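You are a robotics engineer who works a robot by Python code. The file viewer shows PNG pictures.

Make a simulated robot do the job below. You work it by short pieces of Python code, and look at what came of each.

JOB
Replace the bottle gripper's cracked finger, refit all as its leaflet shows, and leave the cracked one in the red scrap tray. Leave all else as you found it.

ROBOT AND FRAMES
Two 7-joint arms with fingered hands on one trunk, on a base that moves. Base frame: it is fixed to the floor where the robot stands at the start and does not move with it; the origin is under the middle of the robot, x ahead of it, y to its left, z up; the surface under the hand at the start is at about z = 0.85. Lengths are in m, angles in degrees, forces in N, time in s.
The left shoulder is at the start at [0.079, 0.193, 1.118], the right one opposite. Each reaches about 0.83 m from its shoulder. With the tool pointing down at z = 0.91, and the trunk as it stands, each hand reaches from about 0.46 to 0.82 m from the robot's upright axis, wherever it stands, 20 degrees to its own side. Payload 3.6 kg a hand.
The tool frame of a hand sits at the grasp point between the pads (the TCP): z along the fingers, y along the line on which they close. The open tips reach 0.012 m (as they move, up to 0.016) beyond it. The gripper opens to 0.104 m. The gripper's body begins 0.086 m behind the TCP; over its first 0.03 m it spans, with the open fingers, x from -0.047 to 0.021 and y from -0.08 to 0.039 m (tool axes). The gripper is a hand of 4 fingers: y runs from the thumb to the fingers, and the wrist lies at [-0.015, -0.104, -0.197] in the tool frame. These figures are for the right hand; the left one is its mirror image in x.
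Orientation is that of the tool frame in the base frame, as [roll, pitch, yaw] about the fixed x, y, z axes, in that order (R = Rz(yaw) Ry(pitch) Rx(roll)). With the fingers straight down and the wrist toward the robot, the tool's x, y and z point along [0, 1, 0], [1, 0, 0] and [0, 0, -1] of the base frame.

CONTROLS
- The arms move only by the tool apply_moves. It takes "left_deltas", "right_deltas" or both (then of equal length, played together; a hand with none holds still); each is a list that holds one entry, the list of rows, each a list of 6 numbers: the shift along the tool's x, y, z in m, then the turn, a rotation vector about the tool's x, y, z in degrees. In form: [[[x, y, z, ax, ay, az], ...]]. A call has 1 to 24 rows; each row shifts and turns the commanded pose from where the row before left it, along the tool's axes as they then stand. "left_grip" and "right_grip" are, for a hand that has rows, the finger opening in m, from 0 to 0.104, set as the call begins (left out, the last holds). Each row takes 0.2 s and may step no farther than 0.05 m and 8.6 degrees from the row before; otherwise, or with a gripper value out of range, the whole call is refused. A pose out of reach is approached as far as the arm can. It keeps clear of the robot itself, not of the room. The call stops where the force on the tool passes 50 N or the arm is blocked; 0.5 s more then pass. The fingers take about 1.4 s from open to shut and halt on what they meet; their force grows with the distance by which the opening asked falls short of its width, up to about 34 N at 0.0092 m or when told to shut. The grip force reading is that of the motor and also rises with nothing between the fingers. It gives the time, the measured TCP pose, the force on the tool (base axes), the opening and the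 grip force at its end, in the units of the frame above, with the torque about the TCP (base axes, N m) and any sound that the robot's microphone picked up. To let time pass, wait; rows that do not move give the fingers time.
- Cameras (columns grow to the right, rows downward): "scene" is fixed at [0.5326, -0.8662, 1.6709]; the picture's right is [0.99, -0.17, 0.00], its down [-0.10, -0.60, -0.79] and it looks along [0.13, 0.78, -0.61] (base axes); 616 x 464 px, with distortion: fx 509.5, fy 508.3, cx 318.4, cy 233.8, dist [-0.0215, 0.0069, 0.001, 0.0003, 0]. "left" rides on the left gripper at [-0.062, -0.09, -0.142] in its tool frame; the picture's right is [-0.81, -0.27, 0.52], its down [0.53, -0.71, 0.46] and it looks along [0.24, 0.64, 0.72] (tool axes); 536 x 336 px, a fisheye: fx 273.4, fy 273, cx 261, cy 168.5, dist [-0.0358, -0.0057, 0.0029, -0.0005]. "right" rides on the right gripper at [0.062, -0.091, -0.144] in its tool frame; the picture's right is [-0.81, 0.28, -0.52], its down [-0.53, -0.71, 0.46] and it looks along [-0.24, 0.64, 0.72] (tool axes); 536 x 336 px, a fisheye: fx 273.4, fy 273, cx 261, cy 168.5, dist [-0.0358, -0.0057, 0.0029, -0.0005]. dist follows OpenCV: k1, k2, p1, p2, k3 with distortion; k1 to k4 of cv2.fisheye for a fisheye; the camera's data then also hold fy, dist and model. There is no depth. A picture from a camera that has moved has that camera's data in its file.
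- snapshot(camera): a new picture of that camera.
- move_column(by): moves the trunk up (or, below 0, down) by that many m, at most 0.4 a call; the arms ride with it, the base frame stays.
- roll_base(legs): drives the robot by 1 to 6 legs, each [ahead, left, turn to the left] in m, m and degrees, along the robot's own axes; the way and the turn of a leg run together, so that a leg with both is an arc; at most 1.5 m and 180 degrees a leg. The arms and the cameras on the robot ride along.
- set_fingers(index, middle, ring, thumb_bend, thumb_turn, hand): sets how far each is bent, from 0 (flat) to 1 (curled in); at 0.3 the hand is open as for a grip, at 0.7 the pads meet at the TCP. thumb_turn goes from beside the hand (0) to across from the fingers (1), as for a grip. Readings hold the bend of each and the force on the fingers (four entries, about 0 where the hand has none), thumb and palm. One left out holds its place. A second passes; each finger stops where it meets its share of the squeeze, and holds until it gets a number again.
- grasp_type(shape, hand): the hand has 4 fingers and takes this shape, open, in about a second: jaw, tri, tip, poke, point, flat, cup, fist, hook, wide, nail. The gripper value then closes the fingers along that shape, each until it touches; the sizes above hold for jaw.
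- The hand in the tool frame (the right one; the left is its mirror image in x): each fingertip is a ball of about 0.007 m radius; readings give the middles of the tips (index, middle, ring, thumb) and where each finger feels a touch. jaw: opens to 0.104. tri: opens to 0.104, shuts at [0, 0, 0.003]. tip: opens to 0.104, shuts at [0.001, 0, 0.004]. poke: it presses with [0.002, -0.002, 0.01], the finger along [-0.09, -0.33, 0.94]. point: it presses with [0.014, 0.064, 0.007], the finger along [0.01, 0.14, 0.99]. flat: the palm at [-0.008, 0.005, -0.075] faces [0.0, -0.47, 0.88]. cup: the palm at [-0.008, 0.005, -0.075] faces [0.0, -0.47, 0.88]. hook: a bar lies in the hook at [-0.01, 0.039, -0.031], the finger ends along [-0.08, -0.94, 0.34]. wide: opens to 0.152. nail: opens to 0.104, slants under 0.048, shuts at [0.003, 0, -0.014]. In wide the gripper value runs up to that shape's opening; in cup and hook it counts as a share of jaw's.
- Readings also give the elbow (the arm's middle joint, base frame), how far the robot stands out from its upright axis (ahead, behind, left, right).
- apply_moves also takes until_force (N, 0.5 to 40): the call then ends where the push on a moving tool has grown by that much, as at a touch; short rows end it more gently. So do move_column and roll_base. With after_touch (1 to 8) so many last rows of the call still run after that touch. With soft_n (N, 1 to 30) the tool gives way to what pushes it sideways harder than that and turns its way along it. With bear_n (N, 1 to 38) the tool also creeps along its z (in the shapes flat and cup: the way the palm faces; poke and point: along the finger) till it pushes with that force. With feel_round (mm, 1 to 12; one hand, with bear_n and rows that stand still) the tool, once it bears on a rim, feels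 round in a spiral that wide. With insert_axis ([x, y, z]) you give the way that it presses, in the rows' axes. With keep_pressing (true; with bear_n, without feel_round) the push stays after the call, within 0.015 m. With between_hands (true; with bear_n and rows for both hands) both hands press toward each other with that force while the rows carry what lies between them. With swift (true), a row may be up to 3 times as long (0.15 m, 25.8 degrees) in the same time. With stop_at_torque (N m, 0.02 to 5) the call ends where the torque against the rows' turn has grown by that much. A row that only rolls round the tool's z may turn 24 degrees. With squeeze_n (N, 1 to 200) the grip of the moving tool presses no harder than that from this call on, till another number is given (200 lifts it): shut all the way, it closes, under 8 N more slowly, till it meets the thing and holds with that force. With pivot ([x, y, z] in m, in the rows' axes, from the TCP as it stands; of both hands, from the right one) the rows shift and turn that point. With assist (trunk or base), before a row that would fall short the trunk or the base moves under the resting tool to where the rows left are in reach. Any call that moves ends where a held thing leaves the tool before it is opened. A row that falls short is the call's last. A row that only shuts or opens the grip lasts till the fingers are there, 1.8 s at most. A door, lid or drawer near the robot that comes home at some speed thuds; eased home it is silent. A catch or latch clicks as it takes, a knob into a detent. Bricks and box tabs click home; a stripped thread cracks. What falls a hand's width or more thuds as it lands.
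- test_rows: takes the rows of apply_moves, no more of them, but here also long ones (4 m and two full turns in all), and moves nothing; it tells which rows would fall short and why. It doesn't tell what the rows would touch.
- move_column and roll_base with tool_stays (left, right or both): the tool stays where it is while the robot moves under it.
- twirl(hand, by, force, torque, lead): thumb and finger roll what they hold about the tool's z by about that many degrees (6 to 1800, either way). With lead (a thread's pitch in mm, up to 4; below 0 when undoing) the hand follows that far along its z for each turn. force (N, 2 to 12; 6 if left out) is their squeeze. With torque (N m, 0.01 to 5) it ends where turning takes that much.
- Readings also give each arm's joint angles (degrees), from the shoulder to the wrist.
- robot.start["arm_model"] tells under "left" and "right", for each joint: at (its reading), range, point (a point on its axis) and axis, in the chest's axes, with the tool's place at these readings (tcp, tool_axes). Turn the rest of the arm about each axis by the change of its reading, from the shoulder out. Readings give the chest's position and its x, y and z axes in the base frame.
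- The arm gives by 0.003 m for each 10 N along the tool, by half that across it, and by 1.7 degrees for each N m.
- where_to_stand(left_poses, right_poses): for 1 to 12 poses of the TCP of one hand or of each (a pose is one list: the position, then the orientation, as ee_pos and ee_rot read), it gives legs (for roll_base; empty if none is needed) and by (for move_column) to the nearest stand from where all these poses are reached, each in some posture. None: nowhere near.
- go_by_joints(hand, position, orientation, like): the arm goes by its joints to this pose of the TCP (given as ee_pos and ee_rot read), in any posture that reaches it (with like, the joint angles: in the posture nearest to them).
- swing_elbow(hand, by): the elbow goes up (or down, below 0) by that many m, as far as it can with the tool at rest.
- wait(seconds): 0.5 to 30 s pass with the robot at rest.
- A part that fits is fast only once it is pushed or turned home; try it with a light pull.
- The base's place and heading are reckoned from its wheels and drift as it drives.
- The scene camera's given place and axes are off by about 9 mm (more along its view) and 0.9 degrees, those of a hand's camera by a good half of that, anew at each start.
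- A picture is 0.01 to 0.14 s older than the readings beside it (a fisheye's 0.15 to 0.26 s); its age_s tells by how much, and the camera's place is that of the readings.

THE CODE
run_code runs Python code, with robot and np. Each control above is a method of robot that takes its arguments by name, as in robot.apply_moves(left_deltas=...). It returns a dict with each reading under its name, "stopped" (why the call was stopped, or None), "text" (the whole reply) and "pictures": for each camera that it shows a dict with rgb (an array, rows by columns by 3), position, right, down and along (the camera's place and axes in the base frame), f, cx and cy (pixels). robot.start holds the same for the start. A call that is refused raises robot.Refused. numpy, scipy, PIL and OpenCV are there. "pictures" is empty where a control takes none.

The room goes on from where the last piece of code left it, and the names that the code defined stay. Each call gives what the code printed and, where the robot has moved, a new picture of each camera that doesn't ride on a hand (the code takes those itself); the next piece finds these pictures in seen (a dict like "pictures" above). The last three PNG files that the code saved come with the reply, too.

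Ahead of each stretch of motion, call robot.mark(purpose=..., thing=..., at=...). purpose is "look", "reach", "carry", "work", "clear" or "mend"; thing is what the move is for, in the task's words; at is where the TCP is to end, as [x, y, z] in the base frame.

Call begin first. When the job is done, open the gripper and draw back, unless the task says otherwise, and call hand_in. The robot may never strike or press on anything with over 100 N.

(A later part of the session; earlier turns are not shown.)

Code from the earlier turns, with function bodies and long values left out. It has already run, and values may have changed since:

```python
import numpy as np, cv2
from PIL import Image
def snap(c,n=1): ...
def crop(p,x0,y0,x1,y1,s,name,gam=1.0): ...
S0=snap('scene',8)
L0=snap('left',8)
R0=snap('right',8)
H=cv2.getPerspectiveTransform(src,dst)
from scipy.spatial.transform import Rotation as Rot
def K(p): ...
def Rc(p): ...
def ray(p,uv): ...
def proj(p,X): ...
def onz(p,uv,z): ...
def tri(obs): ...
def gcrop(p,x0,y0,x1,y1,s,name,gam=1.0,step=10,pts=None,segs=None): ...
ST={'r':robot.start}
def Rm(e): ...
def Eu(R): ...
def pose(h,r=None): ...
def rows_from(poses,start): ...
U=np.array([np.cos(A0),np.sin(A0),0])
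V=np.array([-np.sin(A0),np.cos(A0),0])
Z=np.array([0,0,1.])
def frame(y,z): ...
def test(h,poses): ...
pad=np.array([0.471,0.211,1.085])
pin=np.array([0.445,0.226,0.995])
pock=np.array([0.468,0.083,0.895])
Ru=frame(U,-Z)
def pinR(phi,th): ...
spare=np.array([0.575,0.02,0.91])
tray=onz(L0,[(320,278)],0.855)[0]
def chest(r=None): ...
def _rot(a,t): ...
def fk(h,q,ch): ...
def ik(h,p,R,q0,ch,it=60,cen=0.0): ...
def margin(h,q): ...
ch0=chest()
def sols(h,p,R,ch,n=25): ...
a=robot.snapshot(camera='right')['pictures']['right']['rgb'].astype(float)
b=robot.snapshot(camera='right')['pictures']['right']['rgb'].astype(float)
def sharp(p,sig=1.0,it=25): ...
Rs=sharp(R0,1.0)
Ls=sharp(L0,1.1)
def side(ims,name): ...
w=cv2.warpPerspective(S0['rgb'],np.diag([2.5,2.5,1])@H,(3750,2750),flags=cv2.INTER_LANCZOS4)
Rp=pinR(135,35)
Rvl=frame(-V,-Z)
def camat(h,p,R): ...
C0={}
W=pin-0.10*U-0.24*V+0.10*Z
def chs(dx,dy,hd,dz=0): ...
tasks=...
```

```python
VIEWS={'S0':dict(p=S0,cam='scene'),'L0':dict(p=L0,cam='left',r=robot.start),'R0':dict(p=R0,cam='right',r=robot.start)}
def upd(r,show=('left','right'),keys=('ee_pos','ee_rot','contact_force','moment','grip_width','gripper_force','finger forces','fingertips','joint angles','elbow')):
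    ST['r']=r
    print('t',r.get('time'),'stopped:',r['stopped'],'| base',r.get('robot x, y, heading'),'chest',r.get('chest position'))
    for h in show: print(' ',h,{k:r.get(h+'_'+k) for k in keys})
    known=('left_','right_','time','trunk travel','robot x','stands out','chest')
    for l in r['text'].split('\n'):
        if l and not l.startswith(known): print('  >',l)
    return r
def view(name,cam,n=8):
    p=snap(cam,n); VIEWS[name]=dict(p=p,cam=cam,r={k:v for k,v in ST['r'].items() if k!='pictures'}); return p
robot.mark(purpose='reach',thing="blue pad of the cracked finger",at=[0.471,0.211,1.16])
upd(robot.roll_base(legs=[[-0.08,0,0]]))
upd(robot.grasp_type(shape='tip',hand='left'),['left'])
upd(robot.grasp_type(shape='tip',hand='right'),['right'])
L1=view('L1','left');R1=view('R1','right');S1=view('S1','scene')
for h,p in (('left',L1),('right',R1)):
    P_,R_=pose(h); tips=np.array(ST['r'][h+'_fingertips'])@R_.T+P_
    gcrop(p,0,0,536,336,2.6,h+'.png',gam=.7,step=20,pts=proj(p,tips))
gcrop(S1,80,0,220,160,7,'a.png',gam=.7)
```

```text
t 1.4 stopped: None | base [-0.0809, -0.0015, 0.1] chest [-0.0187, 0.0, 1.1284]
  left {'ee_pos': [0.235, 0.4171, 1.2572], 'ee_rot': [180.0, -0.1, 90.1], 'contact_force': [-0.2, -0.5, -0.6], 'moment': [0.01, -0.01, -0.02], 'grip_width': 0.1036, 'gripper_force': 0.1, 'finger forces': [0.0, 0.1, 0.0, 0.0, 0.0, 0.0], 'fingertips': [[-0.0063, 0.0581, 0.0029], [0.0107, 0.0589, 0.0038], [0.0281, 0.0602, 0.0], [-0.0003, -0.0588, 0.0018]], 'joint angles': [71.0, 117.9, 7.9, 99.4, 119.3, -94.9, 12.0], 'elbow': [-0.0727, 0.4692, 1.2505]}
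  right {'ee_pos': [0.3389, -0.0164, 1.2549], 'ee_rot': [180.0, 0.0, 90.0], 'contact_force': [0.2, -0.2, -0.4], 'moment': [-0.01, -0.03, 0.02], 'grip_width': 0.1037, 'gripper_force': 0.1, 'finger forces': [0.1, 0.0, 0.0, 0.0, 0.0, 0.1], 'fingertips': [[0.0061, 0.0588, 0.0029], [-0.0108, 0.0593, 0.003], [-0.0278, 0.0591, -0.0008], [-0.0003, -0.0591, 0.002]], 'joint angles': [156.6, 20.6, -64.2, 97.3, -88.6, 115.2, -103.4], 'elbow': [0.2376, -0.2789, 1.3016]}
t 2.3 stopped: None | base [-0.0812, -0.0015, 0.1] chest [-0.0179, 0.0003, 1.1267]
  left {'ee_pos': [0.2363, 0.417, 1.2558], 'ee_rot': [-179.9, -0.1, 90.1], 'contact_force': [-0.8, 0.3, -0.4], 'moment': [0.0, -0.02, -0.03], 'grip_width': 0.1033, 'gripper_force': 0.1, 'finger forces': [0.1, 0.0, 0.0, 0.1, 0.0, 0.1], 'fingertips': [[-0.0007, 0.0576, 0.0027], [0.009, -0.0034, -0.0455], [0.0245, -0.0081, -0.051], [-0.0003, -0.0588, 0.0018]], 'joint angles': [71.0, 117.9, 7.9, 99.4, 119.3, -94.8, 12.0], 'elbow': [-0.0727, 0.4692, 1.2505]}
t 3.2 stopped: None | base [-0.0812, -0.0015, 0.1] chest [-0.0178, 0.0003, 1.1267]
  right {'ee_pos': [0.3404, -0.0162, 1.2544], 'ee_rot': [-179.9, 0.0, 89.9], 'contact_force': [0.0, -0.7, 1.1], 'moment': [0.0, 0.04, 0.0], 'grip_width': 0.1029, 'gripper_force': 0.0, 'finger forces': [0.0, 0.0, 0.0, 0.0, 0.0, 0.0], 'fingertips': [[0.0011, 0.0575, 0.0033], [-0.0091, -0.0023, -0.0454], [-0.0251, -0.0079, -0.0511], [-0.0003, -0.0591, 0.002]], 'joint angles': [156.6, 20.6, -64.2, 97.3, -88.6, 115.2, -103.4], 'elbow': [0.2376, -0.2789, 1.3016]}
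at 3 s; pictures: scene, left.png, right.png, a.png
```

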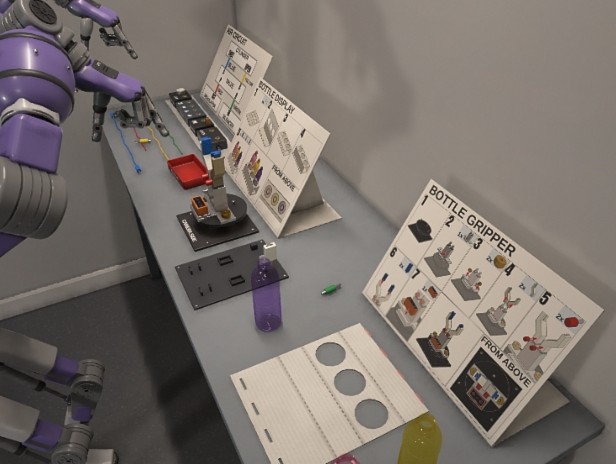

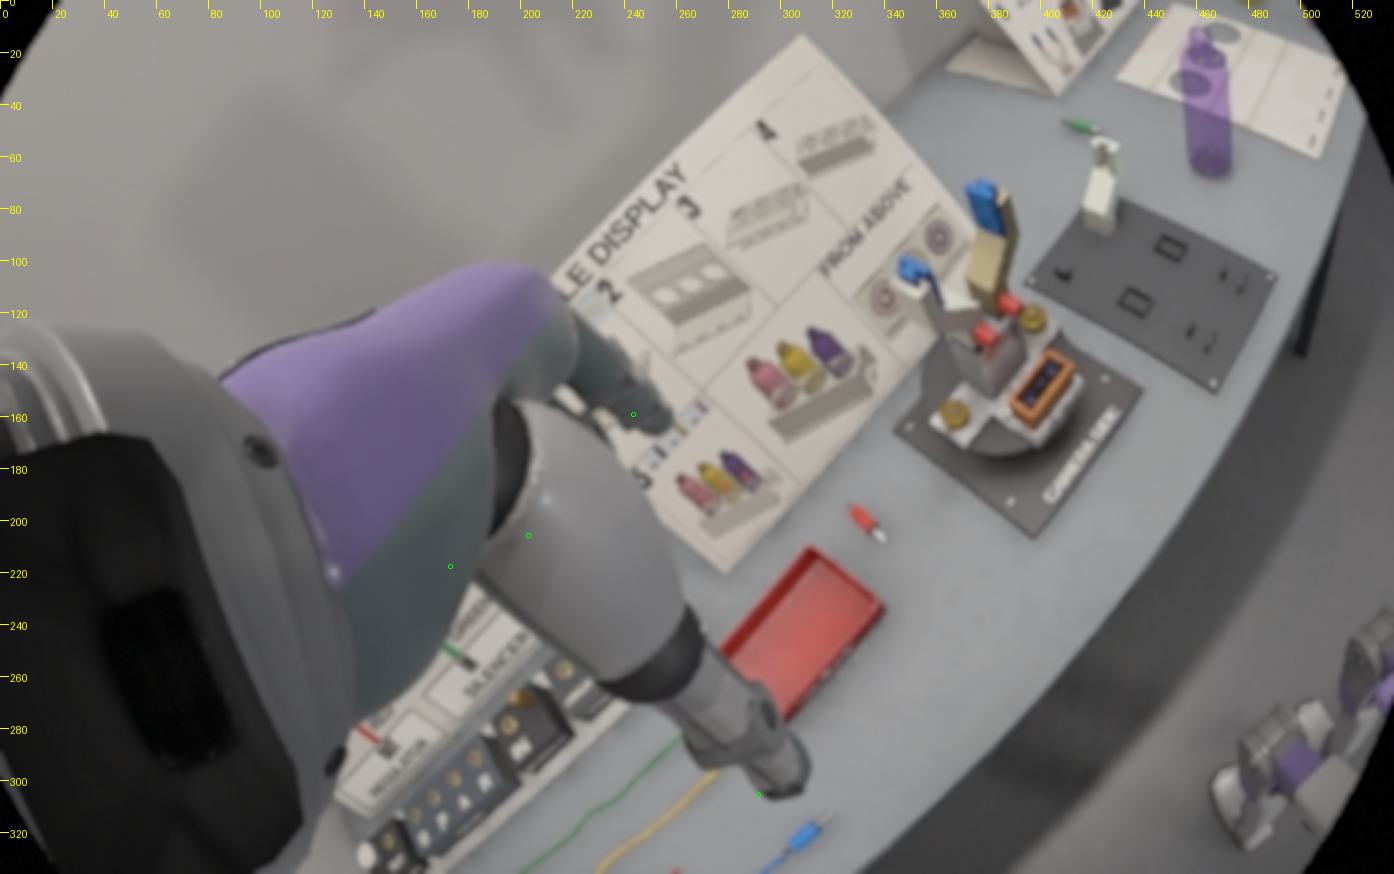

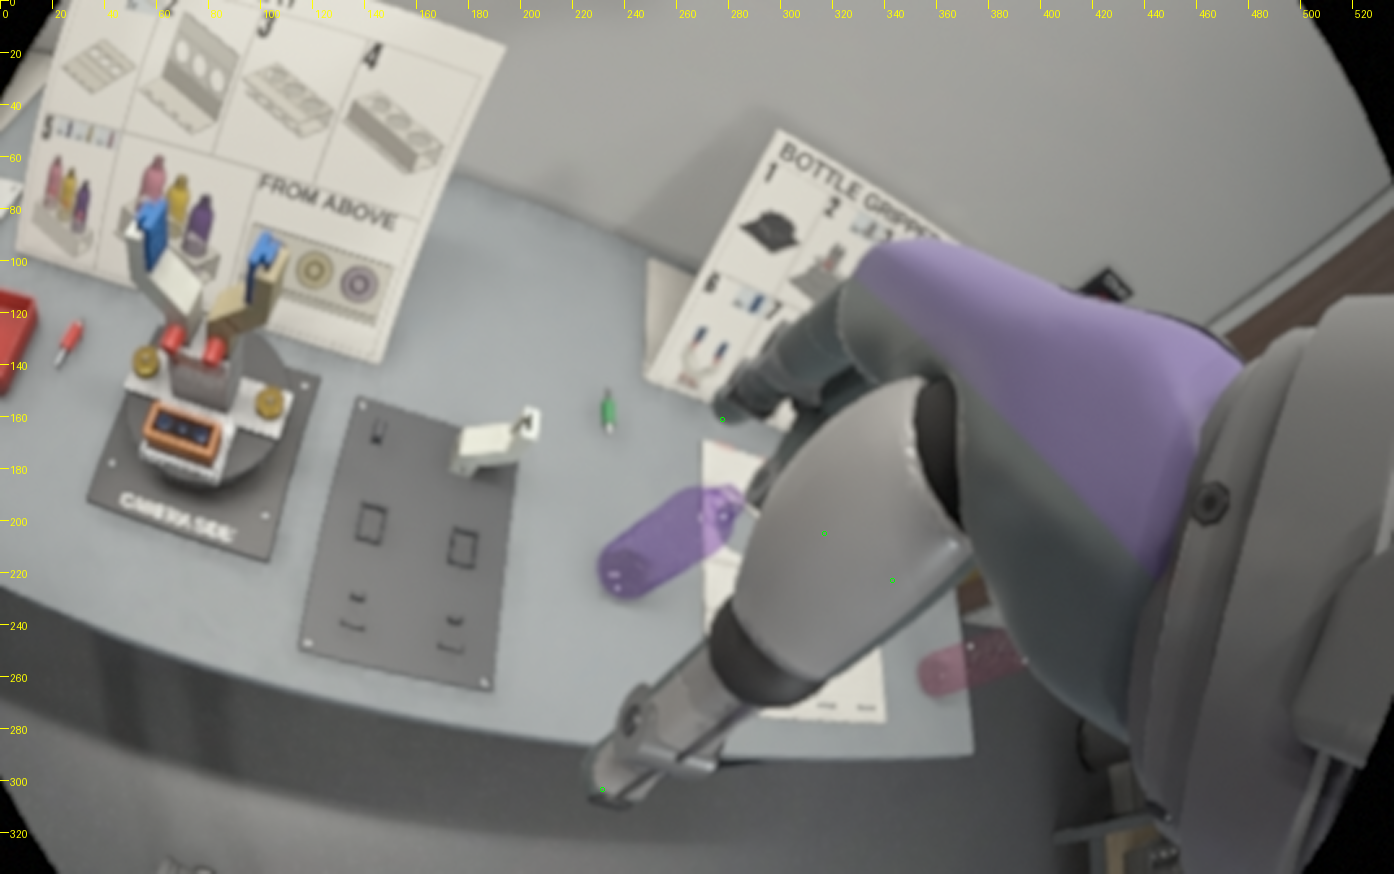

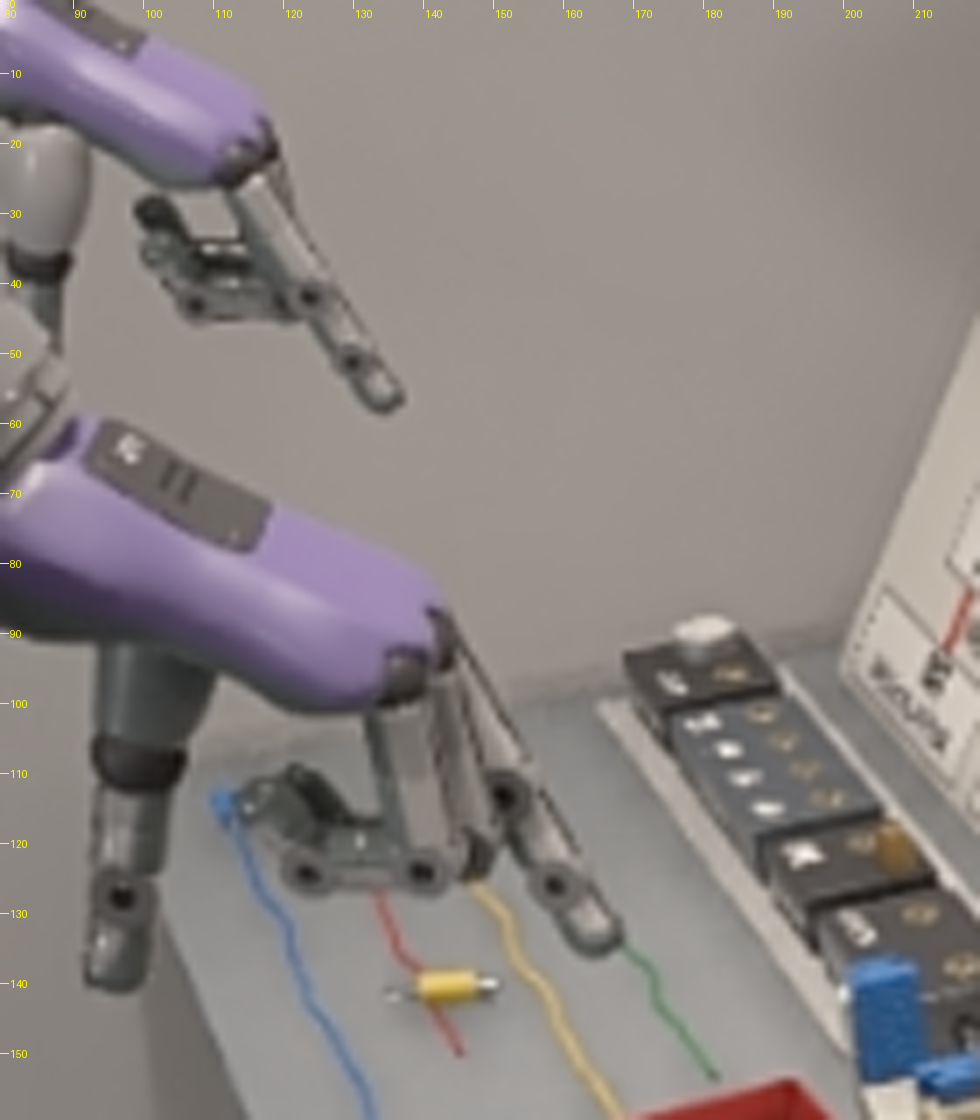

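```python
ch1=chest()
def preview(h,p,R,q0):
    q1,e,_=ik(h,p,R,q0,ch1,it=80,cen=.3); qs=np.array(ST['r'][h+'_joint angles']); print(h,q1.round(0),e)
    for s in np.linspace(0,1,9):
        P_,R_,pts,_=fk(h,qs+(q1-qs)*s,ch1); print('  tcp',P_.round(2),'wrist',pts[5].round(2),'elbow',pts[3].round(2))
    return q1
W=np.array([0.35,-0.11,1.04])
qW=preview('right',W,Rp,[50,30,-30,125,60,-30,-40])
print(proj(camat('right',W,Rp),[pin,pad,pock,spare]))
qq,e,pts=ik('right',W,Rp,[60,30,-50,120,20,-30,-20],ch1); print(qq,pts[3])
qL=preview('left',pad+.075*Z,Ru,[144,48,-80,101,75,-101,67])
print(proj(camat('left',pad+.075*Z,Ru),[pin,pad,pock,spare]))
print(proj(camat('left',pad+.02*Z,Ru),[pin,pad,pock,spare]))
```

```text
right [ 37.  29.  14. 134. 105. -61. -71.] 2.9354308961903196e-07
  tcp [ 0.34 -0.02  1.25] wrist [ 0.24 -0.03  1.45] elbow [ 0.24 -0.28  1.3 ]
  tcp [0.25 0.07 1.23] wrist [ 0.27 -0.06  1.41] elbow [ 0.27 -0.29  1.23]
  tcp [0.16 0.07 1.3 ] wrist [ 0.3  -0.09  1.37] elbow [ 0.29 -0.29  1.16]
  tcp [0.17 0.01 1.41] wrist [ 0.33 -0.13  1.32] elbow [ 0.29 -0.3   1.09]
  tcp [ 0.28 -0.08  1.46] wrist [ 0.34 -0.17  1.26] elbow [ 0.27 -0.31  1.02]
  tcp [ 0.41 -0.14  1.4 ] wrist [ 0.34 -0.21  1.2 ] elbow [ 0.24 -0.32  0.96]
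  tcp [ 0.48 -0.16  1.28] wrist [ 0.32 -0.25  1.14] elbow [ 0.19 -0.33  0.91]
  tcp [ 0.46 -0.13  1.14] wrist [ 0.3  -0.28  1.09] elbow [ 0.12 -0.34  0.87]
  tcp [ 0.35 -0.11  1.04] wrist [ 0.26 -0.31  1.05] elbow [ 0.05 -0.35  0.85]
[[168.7753 170.3233]
 [218.6066 166.853 ]
 [130.3479 247.6814]
 [177.3834 314.6682]]
[ 96.6378  86.8014 -78.088  133.6054  24.893   24.5563  18.9835] [ 0.043  -0.5023  1.1023]
left [ 147.   46.  -79.   98.   76. -103.   65.] 1.816678045072842e-07
  tcp [0.24 0.42 1.25] wrist [0.13 0.43 1.45] elbow [-0.07  0.47  1.25]
  tcp [0.25 0.44 1.21] wrist [0.15 0.48 1.41] elbow [-0.06  0.49  1.2 ]
  tcp [0.28 0.44 1.17] wrist [0.18 0.5  1.37] elbow [-0.03  0.5   1.16]
  tcp [0.32 0.42 1.14] wrist [0.23 0.49 1.34] elbow [0.02 0.51 1.14]
  tcp [0.36 0.39 1.13] wrist [0.28 0.46 1.32] elbow [0.06 0.5  1.13]
  tcp [0.4  0.34 1.12] wrist [0.32 0.41 1.32] elbow [0.11 0.48 1.13]
  tcp [0.43 0.3  1.12] wrist [0.35 0.34 1.33] elbow [0.16 0.46 1.15]
  tcp [0.45 0.25 1.14] wrist [0.37 0.27 1.34] elbow [0.19 0.43 1.18]
  tcp [0.47 0.21 1.16] wrist [0.37 0.19 1.36] elbow [0.21 0.4  1.22]
[[321.4745 285.4216]
 [302.3549 246.0746]
 [433.4244 254.6347]
 [453.8408 173.3772]]
[[303.4238 280.7727]
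 [272.2074 228.8992]
 [436.0824 247.0575]
 [456.9041 155.1514]]
at 3 s; pictures: none, as the robot has not moved
```

```python
def preview2(h,p,R,q0):
    q1,e,_=ik(h,p,R,q0,ch1,it=80,cen=0); qs=np.array(ST['r'][h+'_joint angles']); print(h,q1.round(0),e)
    for s in np.linspace(0,1,9):
        P_,R_,pts,_=fk(h,qs+(q1-qs)*s,ch1); print('  tcp',P_.round(2),'wrist',pts[5].round(2),'elbow',pts[3].round(2))
    return q1
W=np.array([0.37,-0.10,1.06])
qW=preview2('right',W,Rp,[113,65,-82,123,17,10,36])
qW2=preview2('right',W,Rp,[90,45,-65,128,-10,-20,45])
qW3=preview2('right',W,Rp,[80,40,-50,128,40,-20,-10])
qL=preview2('left',pad+.105*Z-.02*U,Ru,[144,48,-80,101,75,-101,67])
qL2=preview2('left',pad+.105*Z-.02*U,Ru,[135,45,-62,95,85,-105,50])
```

```text
right [100.  83. -76. 131.  20.  21.  28.] 2.0993025394787158e-05
  tcp [ 0.34 -0.02  1.25] wrist [ 0.24 -0.03  1.45] elbow [ 0.24 -0.28  1.3 ]
  tcp [ 0.33 -0.    1.21] wrist [ 0.28 -0.07  1.41] elbow [ 0.25 -0.32  1.26]
  tcp [0.31 0.01 1.18] wrist [ 0.31 -0.11  1.37] elbow [ 0.25 -0.35  1.22]
  tcp [0.29 0.01 1.17] wrist [ 0.33 -0.15  1.31] elbow [ 0.23 -0.39  1.18]
  tcp [0.29 0.01 1.17] wrist [ 0.35 -0.19  1.26] elbow [ 0.21 -0.42  1.15]
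  tcp [ 0.3  -0.    1.17] wrist [ 0.34 -0.22  1.21] elbow [ 0.18 -0.45  1.12]
  tcp [ 0.33 -0.03  1.15] wrist [ 0.33 -0.25  1.16] elbow [ 0.15 -0.47  1.11]
  tcp [ 0.36 -0.06  1.12] wrist [ 0.31 -0.28  1.11] elbow [ 0.11 -0.49  1.1 ]
  tcp [ 0.37 -0.1   1.06] wrist [ 0.28 -0.3   1.07] elbow [ 0.06 -0.5   1.1 ]
right [ 68.  80. -41. 131.   2.  20.  45.] 5.82533079010809e-05
  tcp [ 0.34 -0.02  1.25] wrist [ 0.24 -0.03  1.45] elbow [ 0.24 -0.28  1.3 ]
  tcp [0.33 0.   1.21] wrist [ 0.29 -0.08  1.41] elbow [ 0.26 -0.32  1.25]
  tcp [0.32 0.02 1.19] wrist [ 0.32 -0.13  1.36] elbow [ 0.26 -0.35  1.19]
  tcp [0.31 0.02 1.18] wrist [ 0.34 -0.17  1.3 ] elbow [ 0.24 -0.39  1.14]
  tcp [0.32 0.   1.18] wrist [ 0.35 -0.21  1.24] elbow [ 0.22 -0.42  1.1 ]
  tcp [ 0.33 -0.02  1.17] wrist [ 0.35 -0.24  1.19] elbow [ 0.18 -0.44  1.07]
  tcp [ 0.35 -0.04  1.15] wrist [ 0.33 -0.27  1.14] elbow [ 0.14 -0.47  1.05]
  tcp [ 0.37 -0.07  1.11] wrist [ 0.3  -0.29  1.1 ] elbow [ 0.1  -0.48  1.05]
  tcp [ 0.37 -0.1   1.06] wrist [ 0.28 -0.3   1.07] elbow [ 0.06 -0.5   1.07]
right [116.  83. -93. 131.  26.  22.  22.] 3.746937465582419e-05
  tcp [ 0.34 -0.02  1.25] wrist [ 0.24 -0.03  1.45] elbow [ 0.24 -0.28  1.3 ]
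  tcp [ 0.33 -0.01  1.2 ] wrist [ 0.28 -0.07  1.41] elbow [ 0.24 -0.32  1.27]
  tcp [0.3  0.   1.18] wrist [ 0.31 -0.11  1.37] elbow [ 0.24 -0.35  1.24]
  tcp [0.28 0.01 1.17] wrist [ 0.33 -0.14  1.32] elbow [ 0.23 -0.39  1.21]
  tcp [0.28 0.01 1.17] wrist [ 0.34 -0.18  1.27] elbow [ 0.21 -0.42  1.18]
  tcp [ 0.3  -0.    1.17] wrist [ 0.34 -0.22  1.22] elbow [ 0.18 -0.45  1.15]
  tcp [ 0.33 -0.03  1.15] wrist [ 0.33 -0.25  1.16] elbow [ 0.15 -0.47  1.13]
  tcp [ 0.36 -0.06  1.12] wrist [ 0.31 -0.28  1.12] elbow [ 0.11 -0.49  1.12]
  tcp [ 0.37 -0.1   1.06] wrist [ 0.28 -0.3   1.07] elbow [ 0.07 -0.5   1.11]
left [ 150.   45.  -77.   97.   79. -107.   65.] 6.379765726755337e-05
  tcp [0.24 0.42 1.25] wrist [0.13 0.43 1.45] elbow [-0.07  0.47  1.25]
  tcp [0.25 0.44 1.22] wrist [0.15 0.48 1.41] elbow [-0.06  0.49  1.2 ]
  tcp [0.28 0.44 1.18] wrist [0.18 0.5  1.37] elbow [-0.02  0.5   1.16]
  tcp [0.32 0.42 1.15] wrist [0.22 0.49 1.34] elbow [0.02 0.5  1.14]
  tcp [0.35 0.38 1.14] wrist [0.27 0.46 1.33] elbow [0.07 0.5  1.13]
  tcp [0.39 0.34 1.14] wrist [0.31 0.41 1.33] elbow [0.12 0.48 1.13]
  tcp [0.42 0.29 1.15] wrist [0.34 0.34 1.35] elbow [0.16 0.46 1.16]
  tcp [0.44 0.24 1.16] wrist [0.35 0.26 1.37] elbow [0.19 0.43 1.19]
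  tcp [0.45 0.2  1.19] wrist [0.35 0.19 1.39] elbow [0.21 0.39 1.24]
left [ 143.   43.  -67.   97.   74. -113.   63.] 6.784441640971102e-07
  tcp [0.24 0.42 1.25] wrist [0.13 0.43 1.45] elbow [-0.07  0.47  1.25]
  tcp [0.25 0.44 1.22] wrist [0.15 0.48 1.41] elbow [-0.05  0.49  1.2 ]
  tcp [0.28 0.44 1.18] wrist [0.18 0.5  1.37] elbow [-0.02  0.5   1.16]
  tcp [0.31 0.43 1.15] wrist [0.22 0.49 1.35] elbow [0.02 0.5  1.14]
  tcp [0.35 0.39 1.14] wrist [0.27 0.46 1.33] elbow [0.07 0.5  1.12]
  tcp [0.39 0.35 1.13] wrist [0.31 0.41 1.34] elbow [0.12 0.48 1.13]
  tcp [0.42 0.3  1.14] wrist [0.34 0.35 1.35] elbow [0.17 0.46 1.15]
  tcp [0.44 0.25 1.16] wrist [0.35 0.27 1.37] elbow [0.2  0.42 1.18]
  tcp [0.45 0.2  1.19] wrist [0.35 0.19 1.39] elbow [0.23 0.39 1.22]
at 3 s; pictures: none, as the robot has not moved
```

```python
L_=lambda a:[float(x) for x in a]
robot.mark(purpose='reach',thing='red pin of the cracked finger',at=L_(W))
upd(robot.go_by_joints(hand='right',position=L_(W),orientation=L_(Eu(Rp)),like=L_(qW)),['right'])
tgt=pad+.105*Z-.02*U
robot.mark(purpose='reach',thing='blue pad of the cracked finger',at=L_(tgt))
upd(robot.go_by_joints(hand='left',position=L_(tgt),orientation=L_(Eu(Ru)),like=L_(qL)),['left'])
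L2=view('L2','left');R2=view('R2','right');S2=view('S2','scene')
for h,p in (('left',L2),('right',R2)):
    gcrop(p,0,0,536,336,2.6,h+'.png',gam=.8,step=20)
gcrop(sharp(L2),270,200,400,330,9,'a.png',gam=.7)
```

```text
t 6.2 stopped: None | base [-0.0812, -0.0015, 0.1] chest [-0.0189, 0.0004, 1.1266]
  right {'ee_pos': [0.3698, -0.0994, 1.06], 'ee_rot': [119.9, 35.4, 153.0], 'contact_force': [0.4, 0.3, 0.5], 'moment': [0.0, 0.0, 0.0], 'grip_width': 0.1041, 'gripper_force': 0.1, 'finger forces': [0.0, 0.1, 0.0, 0.0, 0.0, 0.0], 'fingertips': [[0.0012, 0.0575, 0.0021], [-0.0087, -0.0037, -0.0465], [-0.0246, -0.007, -0.0553], [-0.0004, -0.0601, 0.0019]], 'joint angles': [98.9, 82.8, -75.2, 131.6, 20.4, 20.9, 27.2], 'elbow': [0.0626, -0.4977, 1.0972]}
t 9.4 stopped: None | base [-0.0812, -0.0015, 0.1] chest [-0.0179, 0.0007, 1.1291]
  left {'ee_pos': [0.4532, 0.2046, 1.1904], 'ee_rot': [-180.0, -0.1, 108.5], 'contact_force': [-0.1, 0.6, 0.5], 'moment': [0.03, -0.02, -0.02], 'grip_width': 0.1042, 'gripper_force': 0.1, 'finger forces': [0.0, 0.0, 0.0, 0.1, 0.0, 0.1], 'fingertips': [[-0.0012, 0.0584, 0.0023], [0.0096, -0.0036, -0.0467], [0.0245, -0.0069, -0.0554], [0.0005, -0.06, 0.0024]], 'joint angles': [150.2, 44.5, -77.4, 97.1, 79.0, -106.9, 65.2], 'elbow': [0.2112, 0.3945, 1.2404]}
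at 9 s; pictures: scene, left.png, right.png, a.png
```

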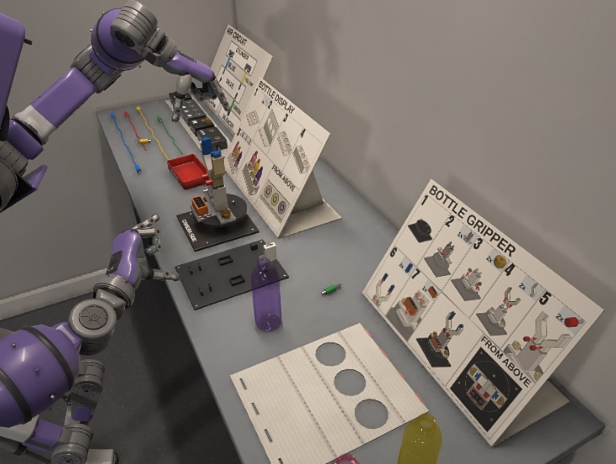

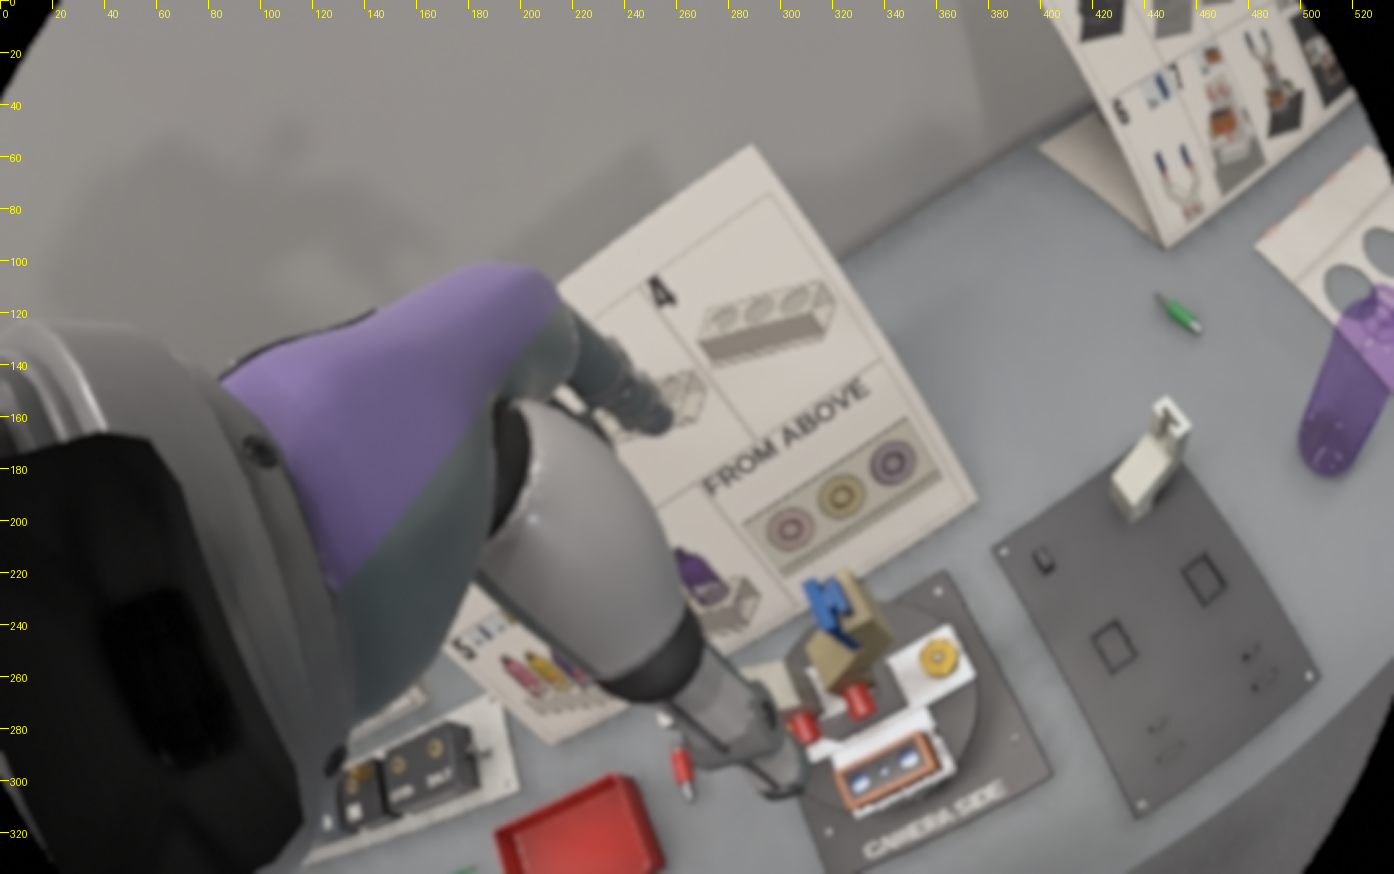

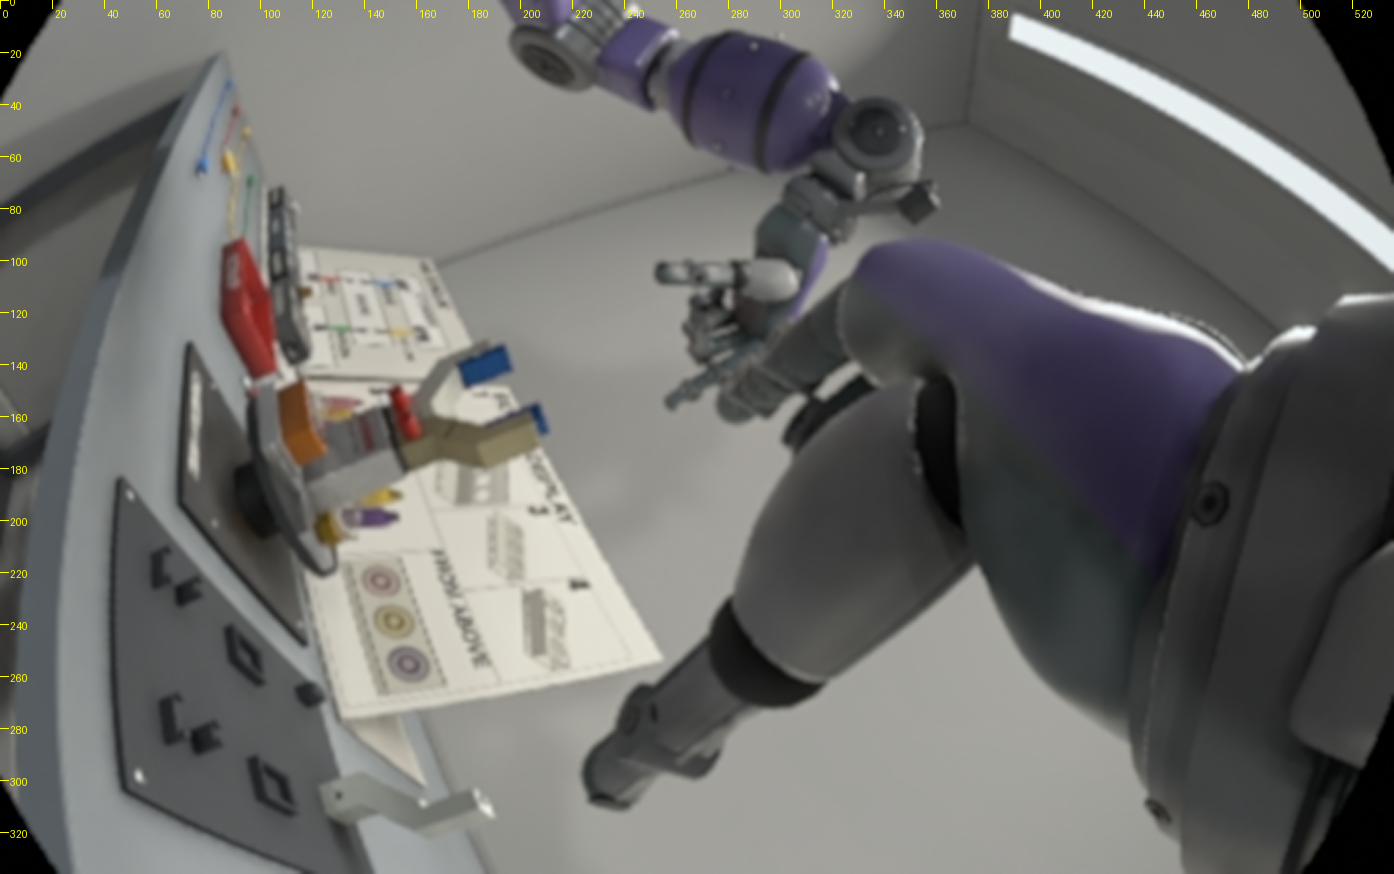

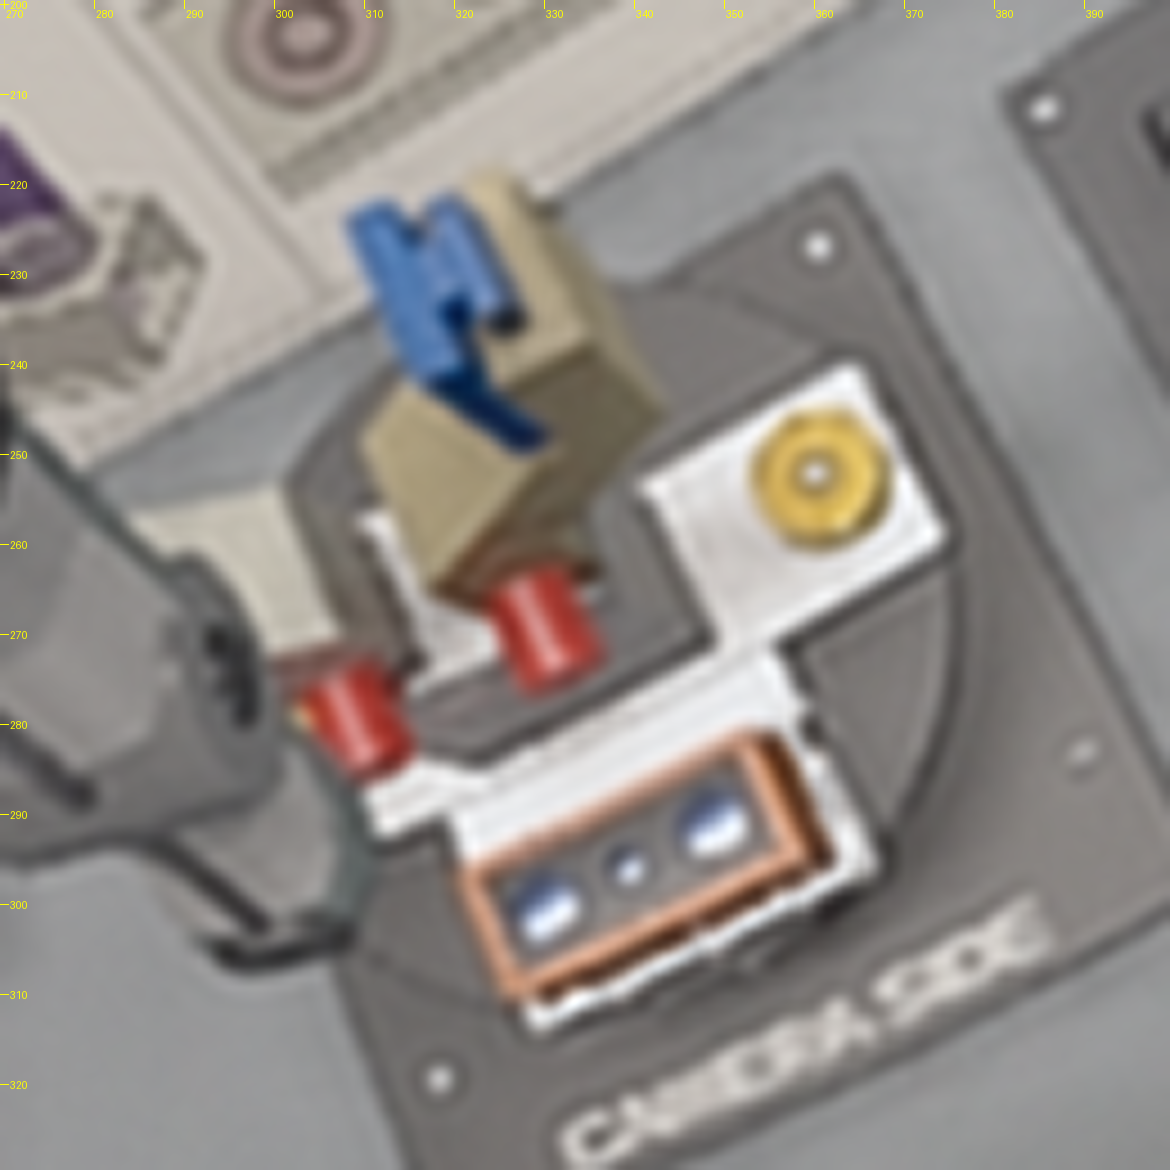

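```python
R2s=sharp(R2,0.9);L2s=sharp(L2,1.0);R1s=sharp(R1,0.9);L1s=sharp(L1,1.0)
gcrop(R2s,95,120,220,215,11,'a.png',gam=.8)
side([gcrop(R2s,110,280,200,336,10,None,gam=.8),gcrop(L2s,415,145,470,210,10,None,gam=.8)],'b.png')
gcrop(R2s,235,80,330,175,11,'c.png',gam=.7)
```

```text
at 9 s; pictures: a.png, b.png, c.png
```

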